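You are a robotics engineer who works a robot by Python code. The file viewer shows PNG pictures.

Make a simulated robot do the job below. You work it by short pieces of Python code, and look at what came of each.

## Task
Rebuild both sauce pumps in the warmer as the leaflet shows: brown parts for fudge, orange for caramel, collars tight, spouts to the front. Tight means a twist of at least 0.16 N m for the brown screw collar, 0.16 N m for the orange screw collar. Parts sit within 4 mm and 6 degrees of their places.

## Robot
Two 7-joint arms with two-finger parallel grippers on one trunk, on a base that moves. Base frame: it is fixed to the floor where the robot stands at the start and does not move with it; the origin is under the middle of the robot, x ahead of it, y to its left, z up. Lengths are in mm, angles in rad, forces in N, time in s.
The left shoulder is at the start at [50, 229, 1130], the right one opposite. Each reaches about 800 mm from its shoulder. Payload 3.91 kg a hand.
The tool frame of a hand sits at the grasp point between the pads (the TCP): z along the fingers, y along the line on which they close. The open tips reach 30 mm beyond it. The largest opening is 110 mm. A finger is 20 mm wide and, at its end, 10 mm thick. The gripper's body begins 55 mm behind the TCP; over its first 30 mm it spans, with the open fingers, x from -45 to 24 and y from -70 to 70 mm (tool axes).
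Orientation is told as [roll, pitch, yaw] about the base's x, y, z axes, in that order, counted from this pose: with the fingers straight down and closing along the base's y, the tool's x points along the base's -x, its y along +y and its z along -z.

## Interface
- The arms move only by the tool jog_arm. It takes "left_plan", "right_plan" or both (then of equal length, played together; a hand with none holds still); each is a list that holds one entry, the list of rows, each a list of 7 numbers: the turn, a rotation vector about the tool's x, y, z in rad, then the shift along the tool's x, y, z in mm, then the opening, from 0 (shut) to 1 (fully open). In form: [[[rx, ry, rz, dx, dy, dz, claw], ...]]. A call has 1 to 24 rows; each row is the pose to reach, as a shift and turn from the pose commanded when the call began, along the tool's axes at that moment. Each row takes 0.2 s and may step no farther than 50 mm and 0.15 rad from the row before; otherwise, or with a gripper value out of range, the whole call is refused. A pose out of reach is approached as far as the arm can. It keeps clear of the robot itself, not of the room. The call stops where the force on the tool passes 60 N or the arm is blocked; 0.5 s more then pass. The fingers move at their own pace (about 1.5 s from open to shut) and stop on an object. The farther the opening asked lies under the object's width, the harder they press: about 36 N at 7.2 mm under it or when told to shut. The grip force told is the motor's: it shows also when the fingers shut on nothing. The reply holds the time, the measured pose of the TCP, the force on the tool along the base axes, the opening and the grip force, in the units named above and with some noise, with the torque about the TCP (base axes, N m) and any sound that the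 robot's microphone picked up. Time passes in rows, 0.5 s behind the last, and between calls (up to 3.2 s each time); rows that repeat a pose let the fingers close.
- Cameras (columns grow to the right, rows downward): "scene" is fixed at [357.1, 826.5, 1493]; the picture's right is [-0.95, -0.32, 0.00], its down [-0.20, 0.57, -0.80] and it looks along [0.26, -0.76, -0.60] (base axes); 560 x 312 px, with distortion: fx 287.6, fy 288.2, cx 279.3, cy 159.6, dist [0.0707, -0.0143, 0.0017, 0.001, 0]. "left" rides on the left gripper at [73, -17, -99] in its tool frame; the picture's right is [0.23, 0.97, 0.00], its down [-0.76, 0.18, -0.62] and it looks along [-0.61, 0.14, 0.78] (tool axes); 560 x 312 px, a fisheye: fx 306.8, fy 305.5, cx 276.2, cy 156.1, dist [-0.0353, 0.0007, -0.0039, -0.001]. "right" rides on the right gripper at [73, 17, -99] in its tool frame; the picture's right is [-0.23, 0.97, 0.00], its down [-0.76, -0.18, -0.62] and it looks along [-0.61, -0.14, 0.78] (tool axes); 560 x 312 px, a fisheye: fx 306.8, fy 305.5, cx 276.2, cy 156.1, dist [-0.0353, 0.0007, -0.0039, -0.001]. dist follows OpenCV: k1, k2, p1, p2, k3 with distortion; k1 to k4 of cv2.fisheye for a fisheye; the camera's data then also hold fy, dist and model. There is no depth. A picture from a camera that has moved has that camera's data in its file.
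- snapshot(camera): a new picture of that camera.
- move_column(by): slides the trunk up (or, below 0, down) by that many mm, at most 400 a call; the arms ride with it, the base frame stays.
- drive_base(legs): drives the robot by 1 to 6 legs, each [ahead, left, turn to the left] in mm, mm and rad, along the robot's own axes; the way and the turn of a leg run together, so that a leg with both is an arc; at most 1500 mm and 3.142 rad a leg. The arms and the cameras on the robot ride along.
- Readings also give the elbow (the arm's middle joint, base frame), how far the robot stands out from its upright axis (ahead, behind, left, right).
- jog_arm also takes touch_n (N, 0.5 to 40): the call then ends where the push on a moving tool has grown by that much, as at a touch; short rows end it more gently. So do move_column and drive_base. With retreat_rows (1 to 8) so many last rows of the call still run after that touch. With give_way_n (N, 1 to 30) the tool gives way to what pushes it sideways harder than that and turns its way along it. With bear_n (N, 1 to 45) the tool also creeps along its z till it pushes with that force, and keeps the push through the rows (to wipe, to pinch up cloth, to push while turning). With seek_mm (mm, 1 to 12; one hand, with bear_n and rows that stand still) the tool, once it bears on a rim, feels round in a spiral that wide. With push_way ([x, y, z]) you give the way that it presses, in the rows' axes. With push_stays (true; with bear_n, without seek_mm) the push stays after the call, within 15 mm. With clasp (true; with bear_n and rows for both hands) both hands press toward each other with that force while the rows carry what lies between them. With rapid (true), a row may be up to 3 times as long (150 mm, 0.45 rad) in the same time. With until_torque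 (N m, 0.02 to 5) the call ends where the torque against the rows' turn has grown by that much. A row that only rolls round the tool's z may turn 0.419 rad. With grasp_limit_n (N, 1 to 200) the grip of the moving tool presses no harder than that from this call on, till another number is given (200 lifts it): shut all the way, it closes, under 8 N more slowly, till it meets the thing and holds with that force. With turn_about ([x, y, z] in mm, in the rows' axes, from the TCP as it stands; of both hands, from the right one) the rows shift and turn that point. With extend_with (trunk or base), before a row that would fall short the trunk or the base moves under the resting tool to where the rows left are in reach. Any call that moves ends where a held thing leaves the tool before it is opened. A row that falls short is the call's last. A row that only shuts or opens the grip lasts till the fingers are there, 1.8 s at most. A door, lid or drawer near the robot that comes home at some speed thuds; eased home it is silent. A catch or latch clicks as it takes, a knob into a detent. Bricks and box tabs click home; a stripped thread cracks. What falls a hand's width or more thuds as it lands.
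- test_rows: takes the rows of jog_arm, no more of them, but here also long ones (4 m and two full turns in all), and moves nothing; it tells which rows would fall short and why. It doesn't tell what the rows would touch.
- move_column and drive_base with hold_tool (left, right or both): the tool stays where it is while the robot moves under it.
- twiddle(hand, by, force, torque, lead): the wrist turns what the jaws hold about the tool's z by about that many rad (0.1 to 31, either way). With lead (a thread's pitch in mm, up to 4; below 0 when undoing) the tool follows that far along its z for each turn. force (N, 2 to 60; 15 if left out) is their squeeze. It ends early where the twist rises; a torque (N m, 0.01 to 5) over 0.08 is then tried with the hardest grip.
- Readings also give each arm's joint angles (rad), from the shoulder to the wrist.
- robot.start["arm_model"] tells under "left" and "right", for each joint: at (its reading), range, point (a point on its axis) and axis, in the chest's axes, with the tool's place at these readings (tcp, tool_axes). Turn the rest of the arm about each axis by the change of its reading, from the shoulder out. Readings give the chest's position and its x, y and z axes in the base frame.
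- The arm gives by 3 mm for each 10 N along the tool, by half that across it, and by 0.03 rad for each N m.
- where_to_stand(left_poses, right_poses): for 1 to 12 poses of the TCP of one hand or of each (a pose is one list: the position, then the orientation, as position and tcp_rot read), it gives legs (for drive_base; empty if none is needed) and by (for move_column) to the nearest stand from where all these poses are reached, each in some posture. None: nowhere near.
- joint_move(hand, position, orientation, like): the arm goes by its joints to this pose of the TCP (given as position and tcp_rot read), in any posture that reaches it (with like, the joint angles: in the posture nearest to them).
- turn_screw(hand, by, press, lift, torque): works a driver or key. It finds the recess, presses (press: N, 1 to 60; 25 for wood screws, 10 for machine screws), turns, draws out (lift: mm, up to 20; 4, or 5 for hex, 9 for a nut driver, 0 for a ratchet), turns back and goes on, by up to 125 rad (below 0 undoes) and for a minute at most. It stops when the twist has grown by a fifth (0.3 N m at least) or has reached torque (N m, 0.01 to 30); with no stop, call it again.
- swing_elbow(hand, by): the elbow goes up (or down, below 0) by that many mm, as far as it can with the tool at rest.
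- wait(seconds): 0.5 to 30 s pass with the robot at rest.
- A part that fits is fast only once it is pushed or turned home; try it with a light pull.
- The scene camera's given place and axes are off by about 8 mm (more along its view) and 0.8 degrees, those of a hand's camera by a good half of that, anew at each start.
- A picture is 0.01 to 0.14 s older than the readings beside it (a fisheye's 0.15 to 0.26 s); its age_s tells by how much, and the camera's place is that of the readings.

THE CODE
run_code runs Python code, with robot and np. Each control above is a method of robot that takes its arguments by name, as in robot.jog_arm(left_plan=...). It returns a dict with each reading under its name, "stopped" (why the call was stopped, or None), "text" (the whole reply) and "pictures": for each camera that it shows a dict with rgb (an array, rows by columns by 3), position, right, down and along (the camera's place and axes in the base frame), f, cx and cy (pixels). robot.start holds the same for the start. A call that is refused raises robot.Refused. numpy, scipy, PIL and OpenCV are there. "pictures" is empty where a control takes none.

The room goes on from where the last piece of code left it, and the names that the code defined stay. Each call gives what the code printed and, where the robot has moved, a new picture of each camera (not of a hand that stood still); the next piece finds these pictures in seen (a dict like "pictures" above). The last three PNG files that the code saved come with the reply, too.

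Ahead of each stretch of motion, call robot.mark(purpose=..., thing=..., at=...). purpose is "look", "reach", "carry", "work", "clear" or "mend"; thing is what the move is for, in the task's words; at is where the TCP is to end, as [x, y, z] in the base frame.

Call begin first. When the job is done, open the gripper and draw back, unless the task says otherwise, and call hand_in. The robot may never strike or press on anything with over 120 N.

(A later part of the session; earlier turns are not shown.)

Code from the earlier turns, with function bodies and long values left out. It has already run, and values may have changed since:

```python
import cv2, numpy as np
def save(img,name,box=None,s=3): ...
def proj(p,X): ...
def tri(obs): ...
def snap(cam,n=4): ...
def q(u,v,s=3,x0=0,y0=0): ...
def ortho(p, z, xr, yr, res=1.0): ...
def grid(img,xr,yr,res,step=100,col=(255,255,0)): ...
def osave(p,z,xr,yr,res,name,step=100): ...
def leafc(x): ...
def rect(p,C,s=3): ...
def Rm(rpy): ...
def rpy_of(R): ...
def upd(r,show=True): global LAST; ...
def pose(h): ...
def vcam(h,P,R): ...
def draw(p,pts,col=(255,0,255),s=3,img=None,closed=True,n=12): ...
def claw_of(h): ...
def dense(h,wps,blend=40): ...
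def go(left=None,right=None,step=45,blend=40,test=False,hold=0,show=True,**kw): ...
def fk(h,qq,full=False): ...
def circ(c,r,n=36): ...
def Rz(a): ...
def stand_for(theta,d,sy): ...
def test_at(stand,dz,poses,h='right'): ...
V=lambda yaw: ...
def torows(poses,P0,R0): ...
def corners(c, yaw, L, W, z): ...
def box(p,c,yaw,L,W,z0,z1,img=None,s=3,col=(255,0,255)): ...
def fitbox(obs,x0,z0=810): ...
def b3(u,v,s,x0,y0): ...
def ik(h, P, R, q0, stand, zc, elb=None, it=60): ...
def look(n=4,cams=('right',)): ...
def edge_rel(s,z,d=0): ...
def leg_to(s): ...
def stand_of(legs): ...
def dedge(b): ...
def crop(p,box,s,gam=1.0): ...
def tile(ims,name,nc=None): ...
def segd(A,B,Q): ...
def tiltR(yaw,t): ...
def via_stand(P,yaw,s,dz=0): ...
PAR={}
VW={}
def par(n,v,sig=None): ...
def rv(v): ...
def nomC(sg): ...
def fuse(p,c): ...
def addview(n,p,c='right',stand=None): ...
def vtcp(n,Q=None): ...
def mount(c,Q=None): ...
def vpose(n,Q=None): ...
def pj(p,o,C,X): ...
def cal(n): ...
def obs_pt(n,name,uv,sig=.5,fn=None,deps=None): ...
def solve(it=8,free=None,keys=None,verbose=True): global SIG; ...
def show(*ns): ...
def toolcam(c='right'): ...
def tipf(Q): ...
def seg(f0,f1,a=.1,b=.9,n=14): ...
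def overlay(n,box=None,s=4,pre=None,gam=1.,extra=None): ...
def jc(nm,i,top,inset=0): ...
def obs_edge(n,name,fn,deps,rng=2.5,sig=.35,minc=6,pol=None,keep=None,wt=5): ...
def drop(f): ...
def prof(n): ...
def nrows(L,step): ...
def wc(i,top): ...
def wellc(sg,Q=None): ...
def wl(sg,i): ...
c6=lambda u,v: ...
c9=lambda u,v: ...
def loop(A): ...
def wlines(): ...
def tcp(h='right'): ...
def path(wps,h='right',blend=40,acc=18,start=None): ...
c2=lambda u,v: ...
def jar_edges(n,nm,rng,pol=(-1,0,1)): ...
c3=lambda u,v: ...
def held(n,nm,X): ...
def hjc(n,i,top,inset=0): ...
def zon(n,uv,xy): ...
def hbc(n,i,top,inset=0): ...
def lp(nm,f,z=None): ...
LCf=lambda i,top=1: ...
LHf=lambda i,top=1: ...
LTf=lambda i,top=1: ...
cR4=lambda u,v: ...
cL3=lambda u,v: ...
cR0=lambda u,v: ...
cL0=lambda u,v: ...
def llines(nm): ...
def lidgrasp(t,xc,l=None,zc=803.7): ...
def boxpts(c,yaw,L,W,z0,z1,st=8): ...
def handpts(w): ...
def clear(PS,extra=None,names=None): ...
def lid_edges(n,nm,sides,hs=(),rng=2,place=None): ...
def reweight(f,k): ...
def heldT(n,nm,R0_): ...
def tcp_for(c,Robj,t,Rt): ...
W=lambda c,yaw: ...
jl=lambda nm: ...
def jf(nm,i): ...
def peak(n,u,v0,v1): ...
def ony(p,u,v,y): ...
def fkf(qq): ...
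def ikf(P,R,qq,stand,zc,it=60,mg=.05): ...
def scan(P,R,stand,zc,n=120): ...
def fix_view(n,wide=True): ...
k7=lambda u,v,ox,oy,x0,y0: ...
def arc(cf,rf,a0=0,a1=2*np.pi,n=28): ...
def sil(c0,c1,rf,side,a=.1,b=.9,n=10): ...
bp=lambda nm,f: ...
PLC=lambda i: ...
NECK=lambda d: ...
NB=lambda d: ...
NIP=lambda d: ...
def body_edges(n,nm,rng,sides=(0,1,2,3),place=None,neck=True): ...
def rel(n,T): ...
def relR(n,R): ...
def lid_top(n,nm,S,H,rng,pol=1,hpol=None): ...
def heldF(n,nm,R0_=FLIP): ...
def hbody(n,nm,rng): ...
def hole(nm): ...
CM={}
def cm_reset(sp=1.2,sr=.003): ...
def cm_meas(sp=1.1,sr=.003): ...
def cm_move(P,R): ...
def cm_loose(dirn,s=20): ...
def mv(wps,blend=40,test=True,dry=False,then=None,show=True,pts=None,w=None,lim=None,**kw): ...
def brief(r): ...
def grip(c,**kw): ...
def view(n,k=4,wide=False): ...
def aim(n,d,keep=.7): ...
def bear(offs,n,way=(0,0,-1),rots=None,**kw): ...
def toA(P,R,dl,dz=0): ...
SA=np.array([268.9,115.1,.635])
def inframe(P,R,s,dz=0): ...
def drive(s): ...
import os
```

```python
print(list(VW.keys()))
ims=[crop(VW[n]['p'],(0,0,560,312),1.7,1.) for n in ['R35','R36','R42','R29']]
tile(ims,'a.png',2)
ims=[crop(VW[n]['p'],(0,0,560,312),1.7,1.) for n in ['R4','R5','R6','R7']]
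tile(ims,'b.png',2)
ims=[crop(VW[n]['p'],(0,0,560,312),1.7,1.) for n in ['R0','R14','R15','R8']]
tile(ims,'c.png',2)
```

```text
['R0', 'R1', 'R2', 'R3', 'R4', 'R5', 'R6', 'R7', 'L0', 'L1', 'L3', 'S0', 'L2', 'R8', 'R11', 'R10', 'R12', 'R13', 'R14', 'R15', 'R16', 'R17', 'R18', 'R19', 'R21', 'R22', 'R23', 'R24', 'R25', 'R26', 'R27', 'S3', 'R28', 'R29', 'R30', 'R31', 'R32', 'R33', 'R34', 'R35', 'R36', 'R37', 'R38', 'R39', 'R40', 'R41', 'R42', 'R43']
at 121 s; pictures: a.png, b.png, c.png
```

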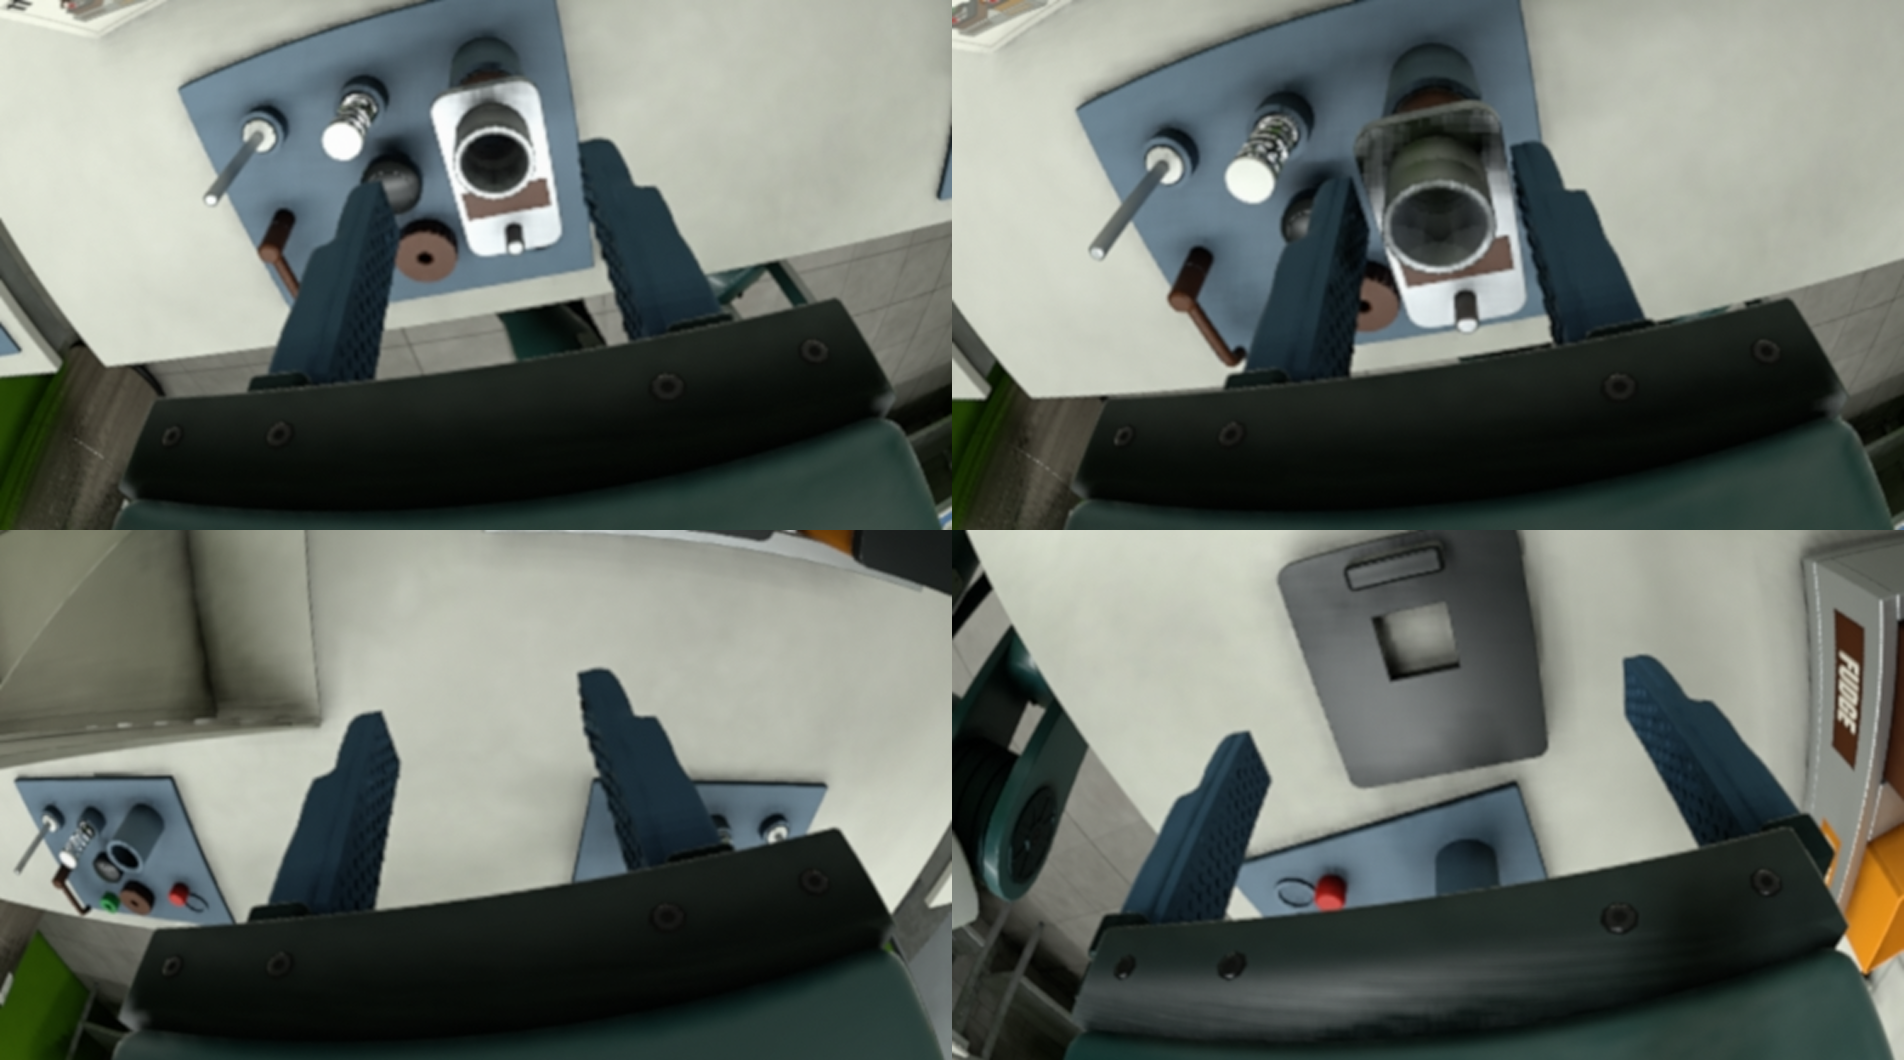

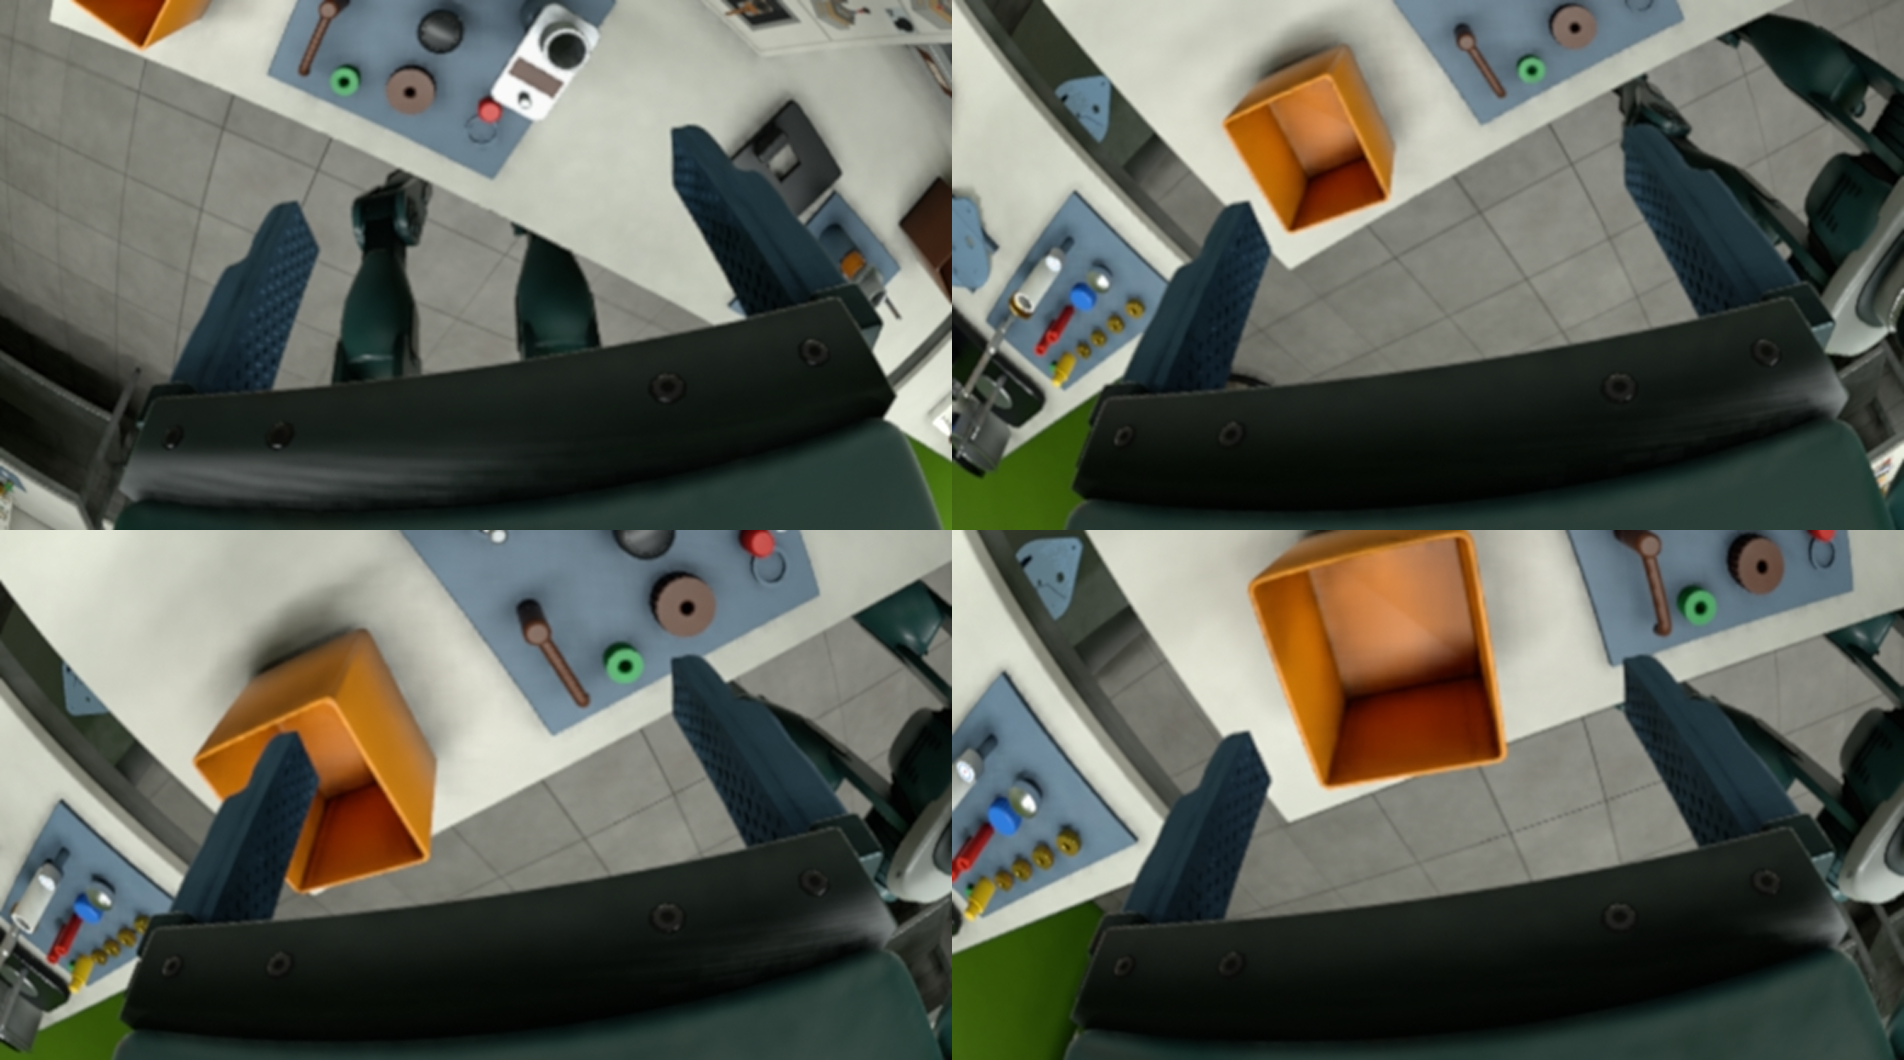

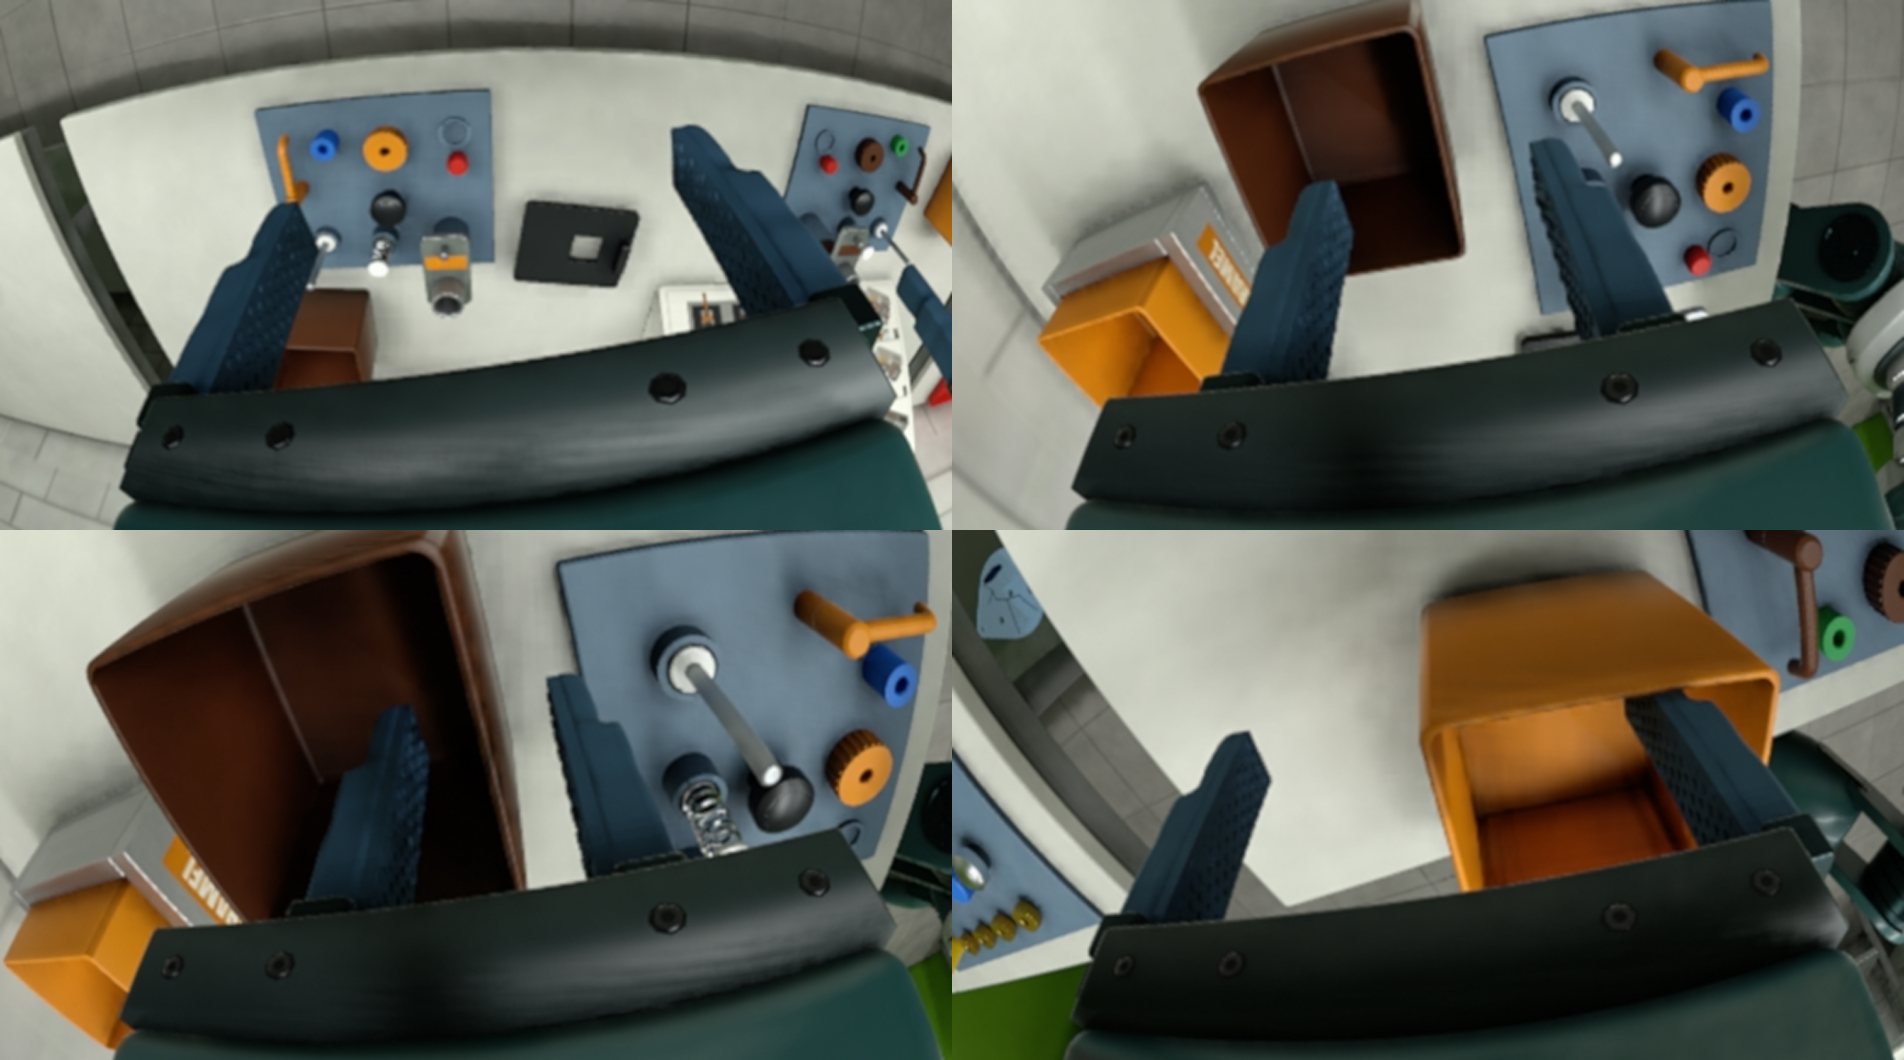

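```python
ims=[crop(VW[n]['p'],(0,0,560,312),1.7,1.) for n in ['R1','R2','R3','L1','L2','L3']]
tile(ims,'a.png',2)
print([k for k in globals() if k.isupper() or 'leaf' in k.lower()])
```

```text
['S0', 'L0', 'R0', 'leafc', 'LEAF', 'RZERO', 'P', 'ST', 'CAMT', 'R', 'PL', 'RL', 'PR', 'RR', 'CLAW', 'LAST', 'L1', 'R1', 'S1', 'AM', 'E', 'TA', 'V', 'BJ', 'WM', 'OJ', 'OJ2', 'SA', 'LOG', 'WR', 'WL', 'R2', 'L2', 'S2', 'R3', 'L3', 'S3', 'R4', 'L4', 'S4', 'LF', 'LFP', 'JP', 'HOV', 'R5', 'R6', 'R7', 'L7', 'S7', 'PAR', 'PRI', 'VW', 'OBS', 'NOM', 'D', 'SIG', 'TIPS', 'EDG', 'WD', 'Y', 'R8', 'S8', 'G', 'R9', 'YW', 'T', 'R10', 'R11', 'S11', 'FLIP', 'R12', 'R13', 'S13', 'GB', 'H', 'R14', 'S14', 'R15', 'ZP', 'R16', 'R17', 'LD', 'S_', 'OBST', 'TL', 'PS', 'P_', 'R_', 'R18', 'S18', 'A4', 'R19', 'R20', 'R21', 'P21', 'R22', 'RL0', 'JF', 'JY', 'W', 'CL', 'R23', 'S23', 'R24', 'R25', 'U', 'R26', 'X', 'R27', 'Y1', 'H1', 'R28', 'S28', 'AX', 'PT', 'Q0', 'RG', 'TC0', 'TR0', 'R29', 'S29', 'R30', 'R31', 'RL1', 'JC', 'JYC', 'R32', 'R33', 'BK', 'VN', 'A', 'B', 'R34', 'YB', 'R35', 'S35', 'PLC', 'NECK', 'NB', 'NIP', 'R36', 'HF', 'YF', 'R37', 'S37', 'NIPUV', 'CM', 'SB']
at 121 s; pictures: a.png
```

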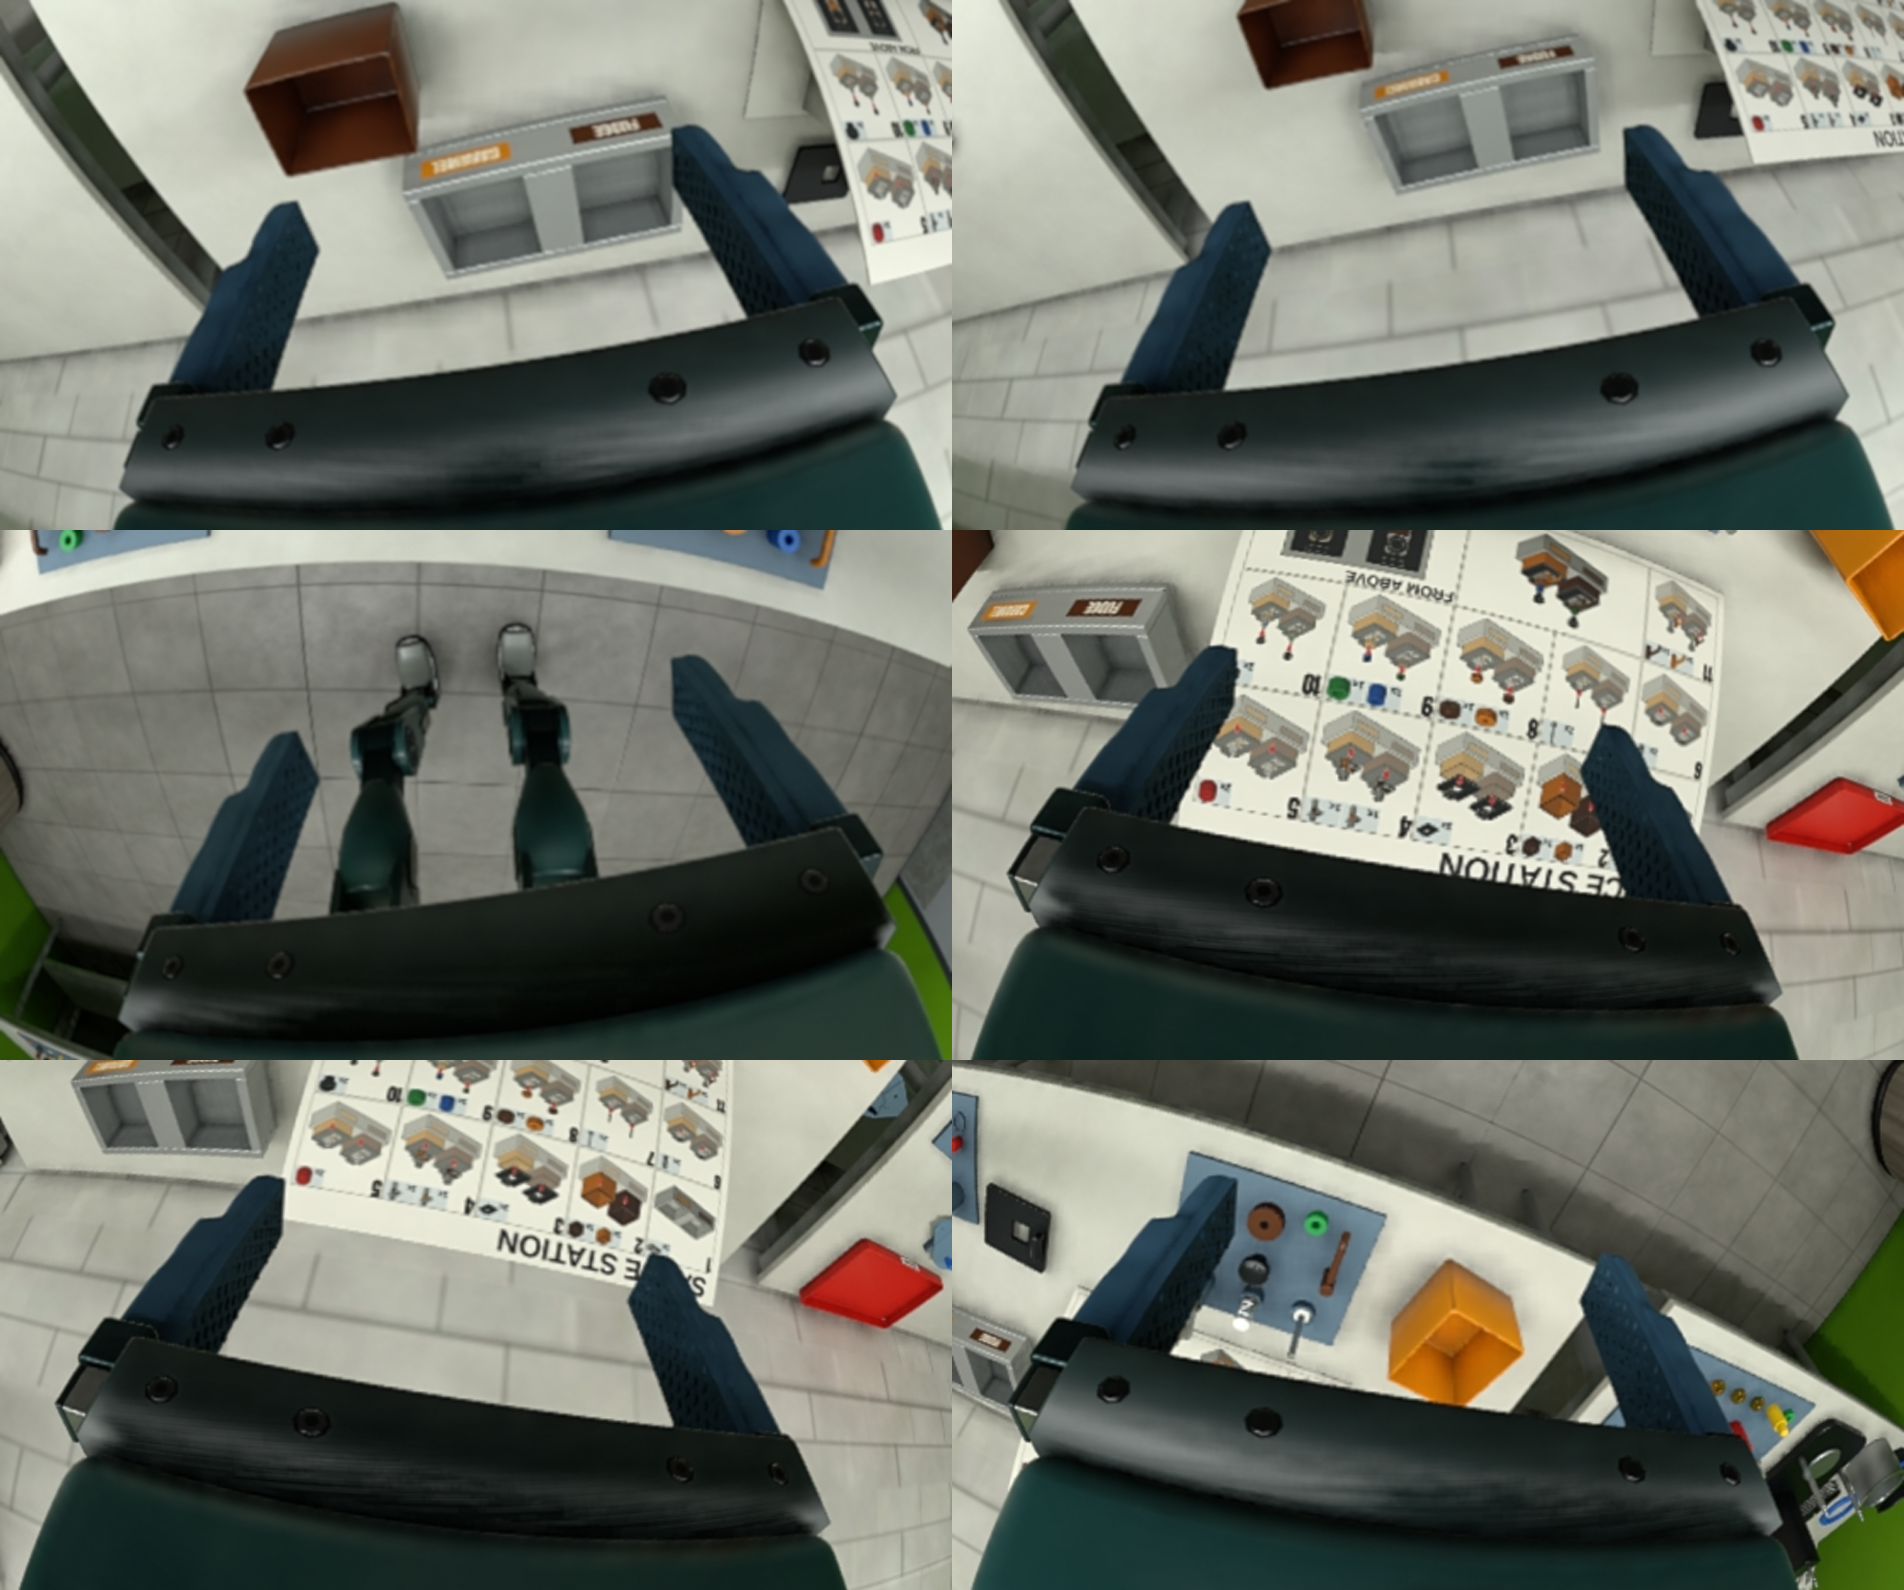

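```python
b=PAR['bC'];T=np.array([b[0],b[1],b[3]+9.6]);Rg=V(b[2]+np.pi)
robot.mark(purpose='reach',thing='caramel pump body',at=T.tolist())
A=aim('R43',T-vtcp('R43')[0],.3)
mv([(A+[0,0,26],Rg,.42,14),(A,None,.4,10)],blend=12,touch_n=8)
view('R44');
par('tmp',PAR['bC'])
for rng in (4,2,1.5):
    body_edges('R44','tmp',rng,sides=(0,2));solve(free=['tmp'],verbose=False)
print(PAR['tmp'],vtcp('R44')[0])
save(overlay('R44',(150,0,450,220),4,'tmp'),'a.png',s=1)
```

```text
t=123.8 p=[604.3, -249.1, 927.0] rot=[0.003, -0.003, 2.958] F=[1.0, -0.4, 0.5] M=[0.02, 0.01, 0.01] w=43.7 g=0.0
   q=[-0.75, 1.152, 0.925, 1.923, -1.817, 1.796, 0.59] el=[329.1, -347.2, 1056.8]
   rows 7 off [ 1.6 -0.8 -1.9] [-0.003  0.004 -0.003]
[ 6.03655950e+02 -2.48354179e+02  6.91070973e-02  9.19830666e+02] [ 604.43896554 -249.49065474  927.5057686 ]
at 124 s; pictures: scene, right, a.png
```

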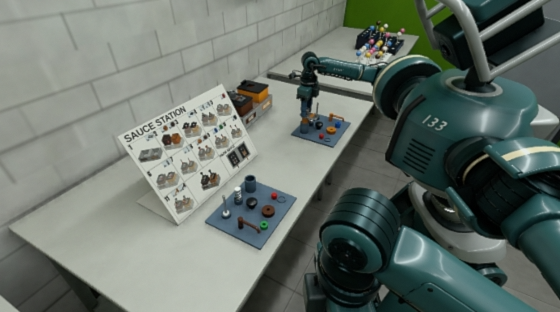

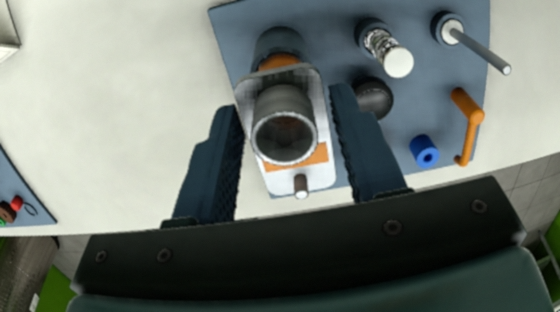

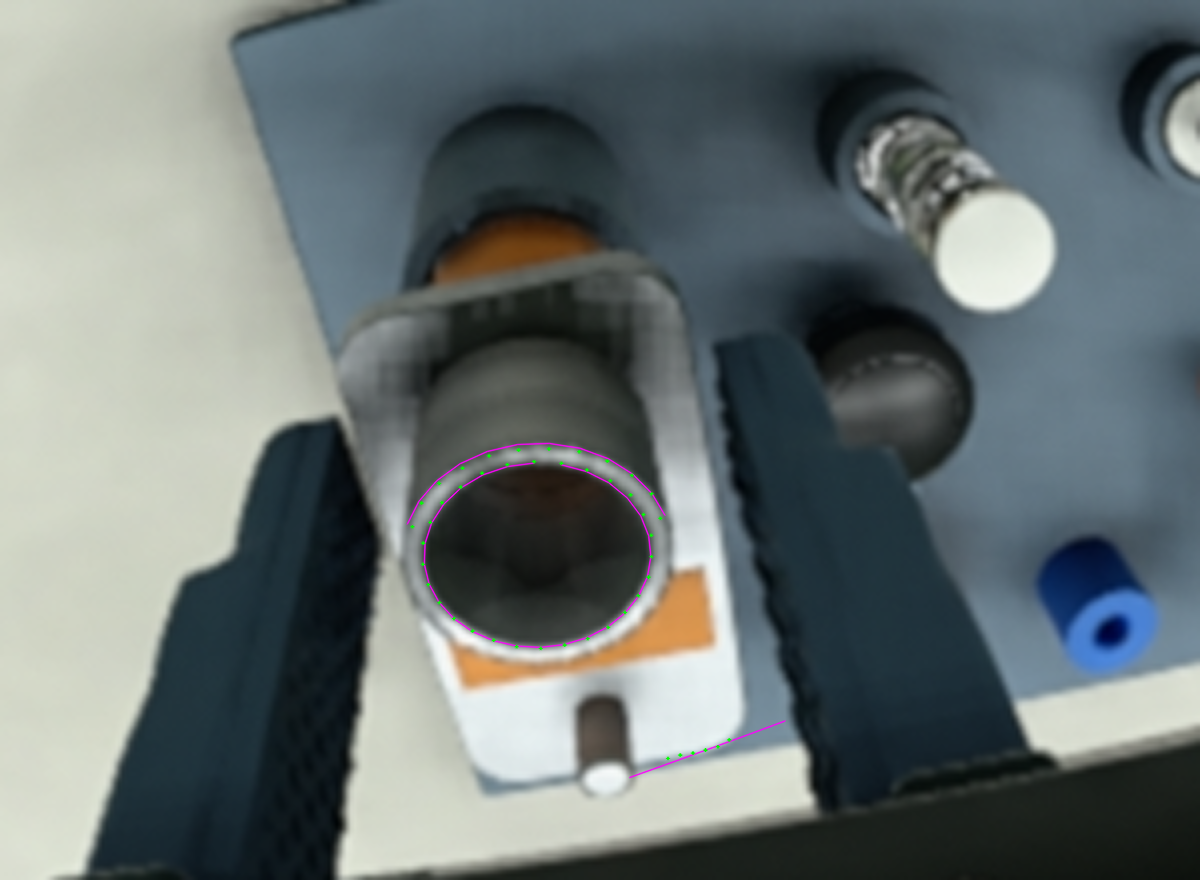

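```python
grip(0)
HC=hole('lC');YC=PAR['lC'][2]+np.pi;print(HC,YC,PAR['lC'])
Ph,Rh=inframe([HC[0],HC[1],1072],V(YC),SA);print(Ph)
P0=CM['P'].copy()
wps=[(P0+[0,0,20],None,0,10),(P0+[0,0,85],None,0,22),(P0+[0,0,140],None,0,35),(Ph,Rh,0,45)]
mv(wps,dry=True)
```

```text
grip w 41.3 g 36.4 F [0.2, 0.6, -0.6] 
[ 916.40459503 -382.96311127  919.35575444] 3.0195493212611613 [ 9.04394595e+02 -3.81490050e+02 -1.22043332e-01  9.19355754e+02]
[ 652.60160576 -497.15384098 1072.        ]
15 rows (each 1): right hand would fall short: row 8, 9, 10 (row 8: joint 1, 6 at its end (1 is at the shoulder); short by 21.0 mm and 0.017 rad; another posture of the arm reaches the last pose; with extend_with the robot looks for a place from which the rows are in reach)
at 125 s; pictures: scene
```

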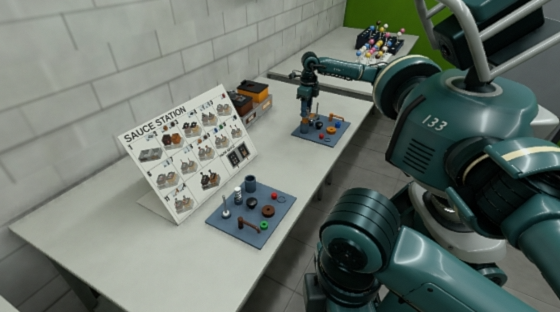

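```python
view('R45');print(tcp()[0],CM['P'])
save(crop(VW['R45']['p'],(150,0,450,220),4,1.),'a.png',s=1)
```

```text
[ 604.48680105 -248.85619767  927.6138438 ] [ 603.26542903 -248.60617611  928.41794799]
at 125 s; pictures: a.png
```

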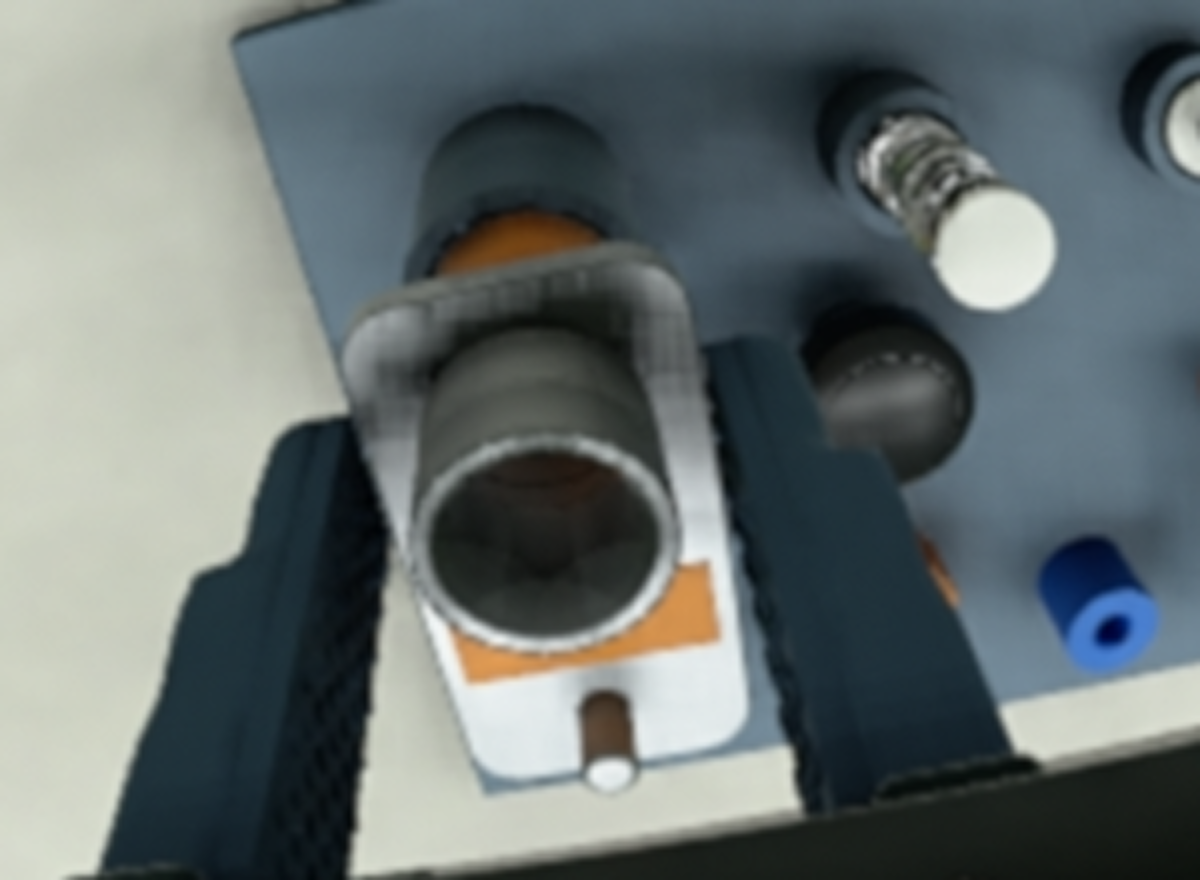

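```python
robot.mark(purpose='mend',thing='caramel pump body',at=[603.5,-248.7,930.5])
P1=CM['P']+[0,0,2.8]
mv([(CM['P'],None,.42,10),(P1,None,.42,3)],blend=0,test=False,then=0.)
print([ (j['range'],j['at']) for j in robot.start['arm_model']['right']['joints']] if 'joints' in robot.start['arm_model']['right'] else robot.start['arm_model']['right'])
view('R46');save(crop(VW['R46']['p'],(150,0,450,220),4,1.),'a.png',s=1)
```

```text
t=126.2 p=[603.0, -249.0, 931.3] rot=[0.003, -0.001, 2.958] F=[0.2, 0.2, -0.7] M=[0.04, 0.0, 0.01] w=28.3 g=36.0
   q=[-0.747, 1.154, 0.934, 1.925, -1.813, 1.806, 0.592] el=[329.8, -350.9, 1058.5]
   rows 3 off [ 0.6 -0.5  0.1] [-0.002  0.001 -0.002]
{'at': [1.88932, 0.73286, -1.2343, 1.85389, -1.15419, 2.00992, -1.88478], 'range': [[-1.15192, 2.96706], [-0.40143, 2.56563], [-2.56563, 2.56563], [0.03491, 2.51327], [-2.86234, 2.86234], [-2.00713, 2.00713], [-3.00197, 3.00197]], 'point': [[50.0, -164.6, 0.0], [50.0, -229.0, 0.0], [115.6, -291.2, 21.7], [278.8, -422.3, 82.4], [321.9, -348.7, 130.6], [378.9, -173.1, 217.5], [378.9, -173.1, 162.5]], 'axis': [[0.0, -1.0, 0.0], [0.3132, 0.0, -0.9497], [0.7059, -0.669, 0.2328], [-0.5054, -0.2454, 0.8272], [0.2793, 0.8606, 0.4259], [-0.9511, 0.3089, -0.0003], [0.0005, 0.0007, -1.0]], 'slides': [False, False, False, False, False, False, False], 'tcp': [379.0, -173.0, 27.5], 'tool_axes': [[-1.0, 0.0001, -0.0005], [0.0001, 1.0, 0.0007], [0.0005, 0.0007, -1.0]]}
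at 126 s; pictures: scene, right, a.png
```

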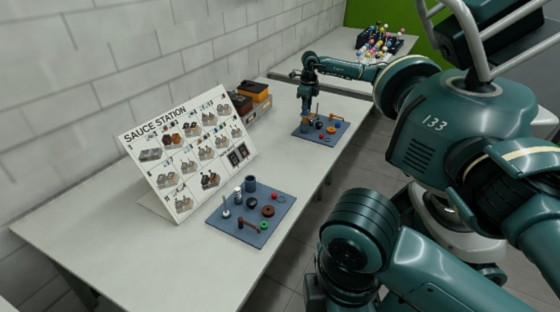

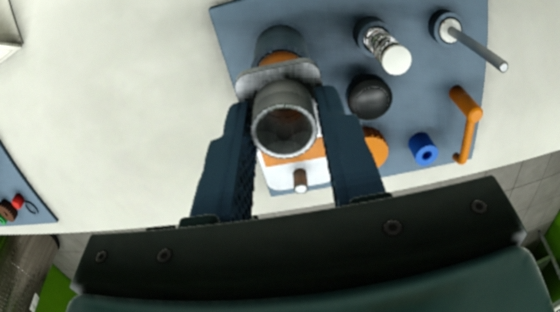

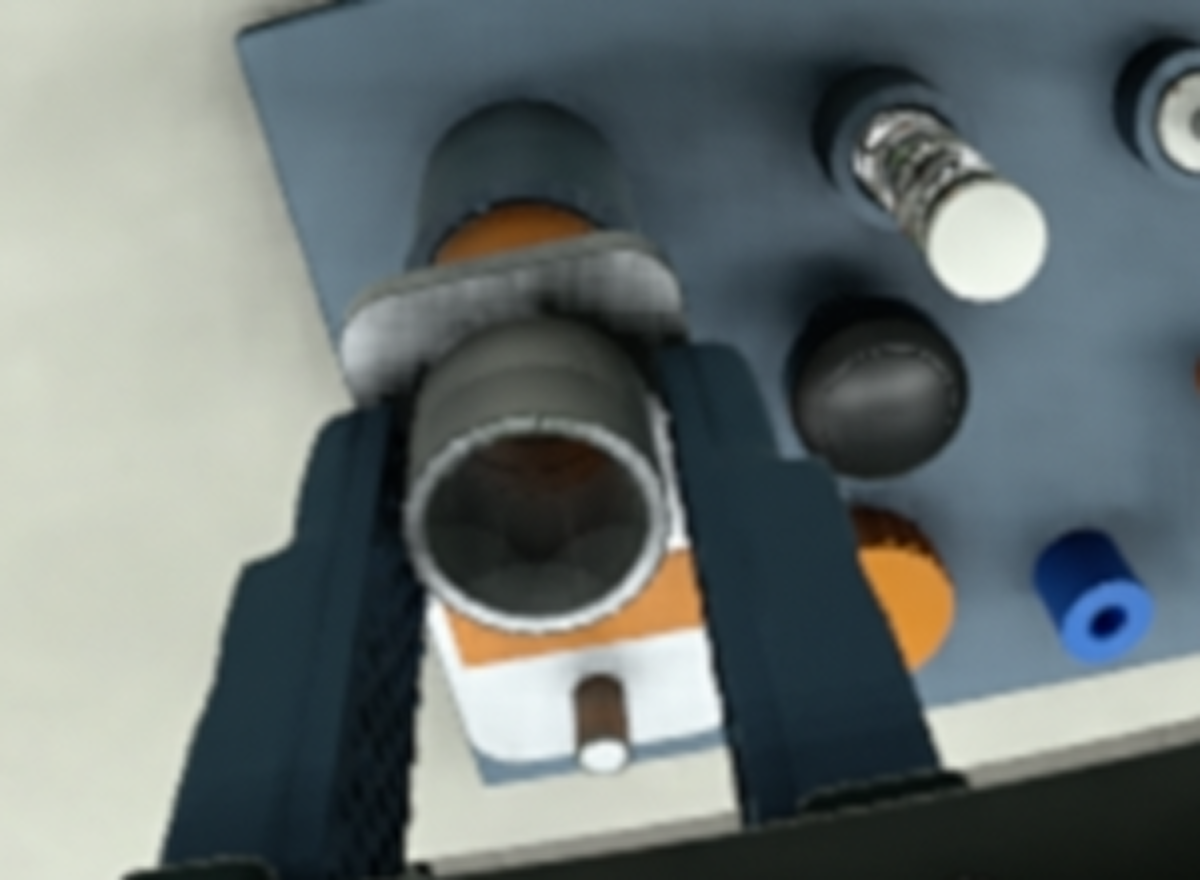

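```python
P0=CM['P'].copy()
wps=[(P0+[0,0,20],None,0,10),(P0+[0,0,88],None,0,22),(P0+[45,-45,128],None,0,32),(Ph,Rh,0,45)]
mv(wps,blend=25,dry=True)
PS,_=path(wps,'right',25,start=(CM['P'],CM['R']))
for p in PS: print(p[0].round(0))
```

```text
15 rows (each 1): every row is in reach
[ 603. -249.  941.]
[ 603. -249.  950.]
[ 603. -249.  967.]
[ 603. -249.  989.]
[ 605. -250. 1009.]
[ 613. -258. 1027.]
[ 631. -277. 1044.]
[ 646. -299. 1057.]
[ 649. -337. 1062.]
[ 650. -381. 1065.]
[ 651. -425. 1067.]
[ 652. -465. 1070.]
[ 652. -488. 1071.]
[ 653. -495. 1072.]
[ 653. -497. 1072.]
at 126 s; pictures: scene
```

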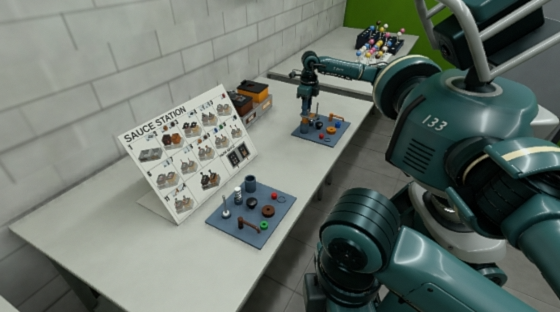

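```python
robot.mark(purpose='carry',thing='caramel pump body',at=[float(HC[0]),float(HC[1]),962])
r=mv(wps,blend=25,test=False)
view('R47')
if not r['stopped'] and 27<r['right_gripper_width']<30:
    drive(SA);view('R48')
    tile([crop(VW[n]['p'],(0,0,560,312),3,1.) for n in ['R47','R48']],'a.png',1)
```

```text
t=129.5 p=[653.0, -497.7, 1071.1] rot=[0.001, -0.004, 2.787] F=[0.4, 0.7, -1.0] M=[0.0, 0.0, 0.0] w=28.2 g=35.7
   q=[-0.784, 1.62, 1.311, 0.634, -1.993, 1.904, -0.213] el=[419.6, -329.1, 1172.0]
   rows 15 off [ 1.3 -0.3 -0.7] [-0.001  0.004  0.003]
t=131.2 p=[916.4, -388.1, 1070.9] rot=[0.005, -0.005, 3.018] F=[-0.8, 0.2, -1.0] M=[0.01, -0.01, 0.01] w=28.2 g=36.1
   q=[-0.784, 1.618, 1.311, 0.635, -1.993, 1.904, -0.211] el=[654.1, -275.1, 1169.9]
   base [276.3   110.4     0.633]
   off [-7.154e+00  7.890e-01 -9.180e-01 -3.000e-03  4.000e-03 -1.000e-03]
at 131 s; pictures: scene, right, left, a.png
```

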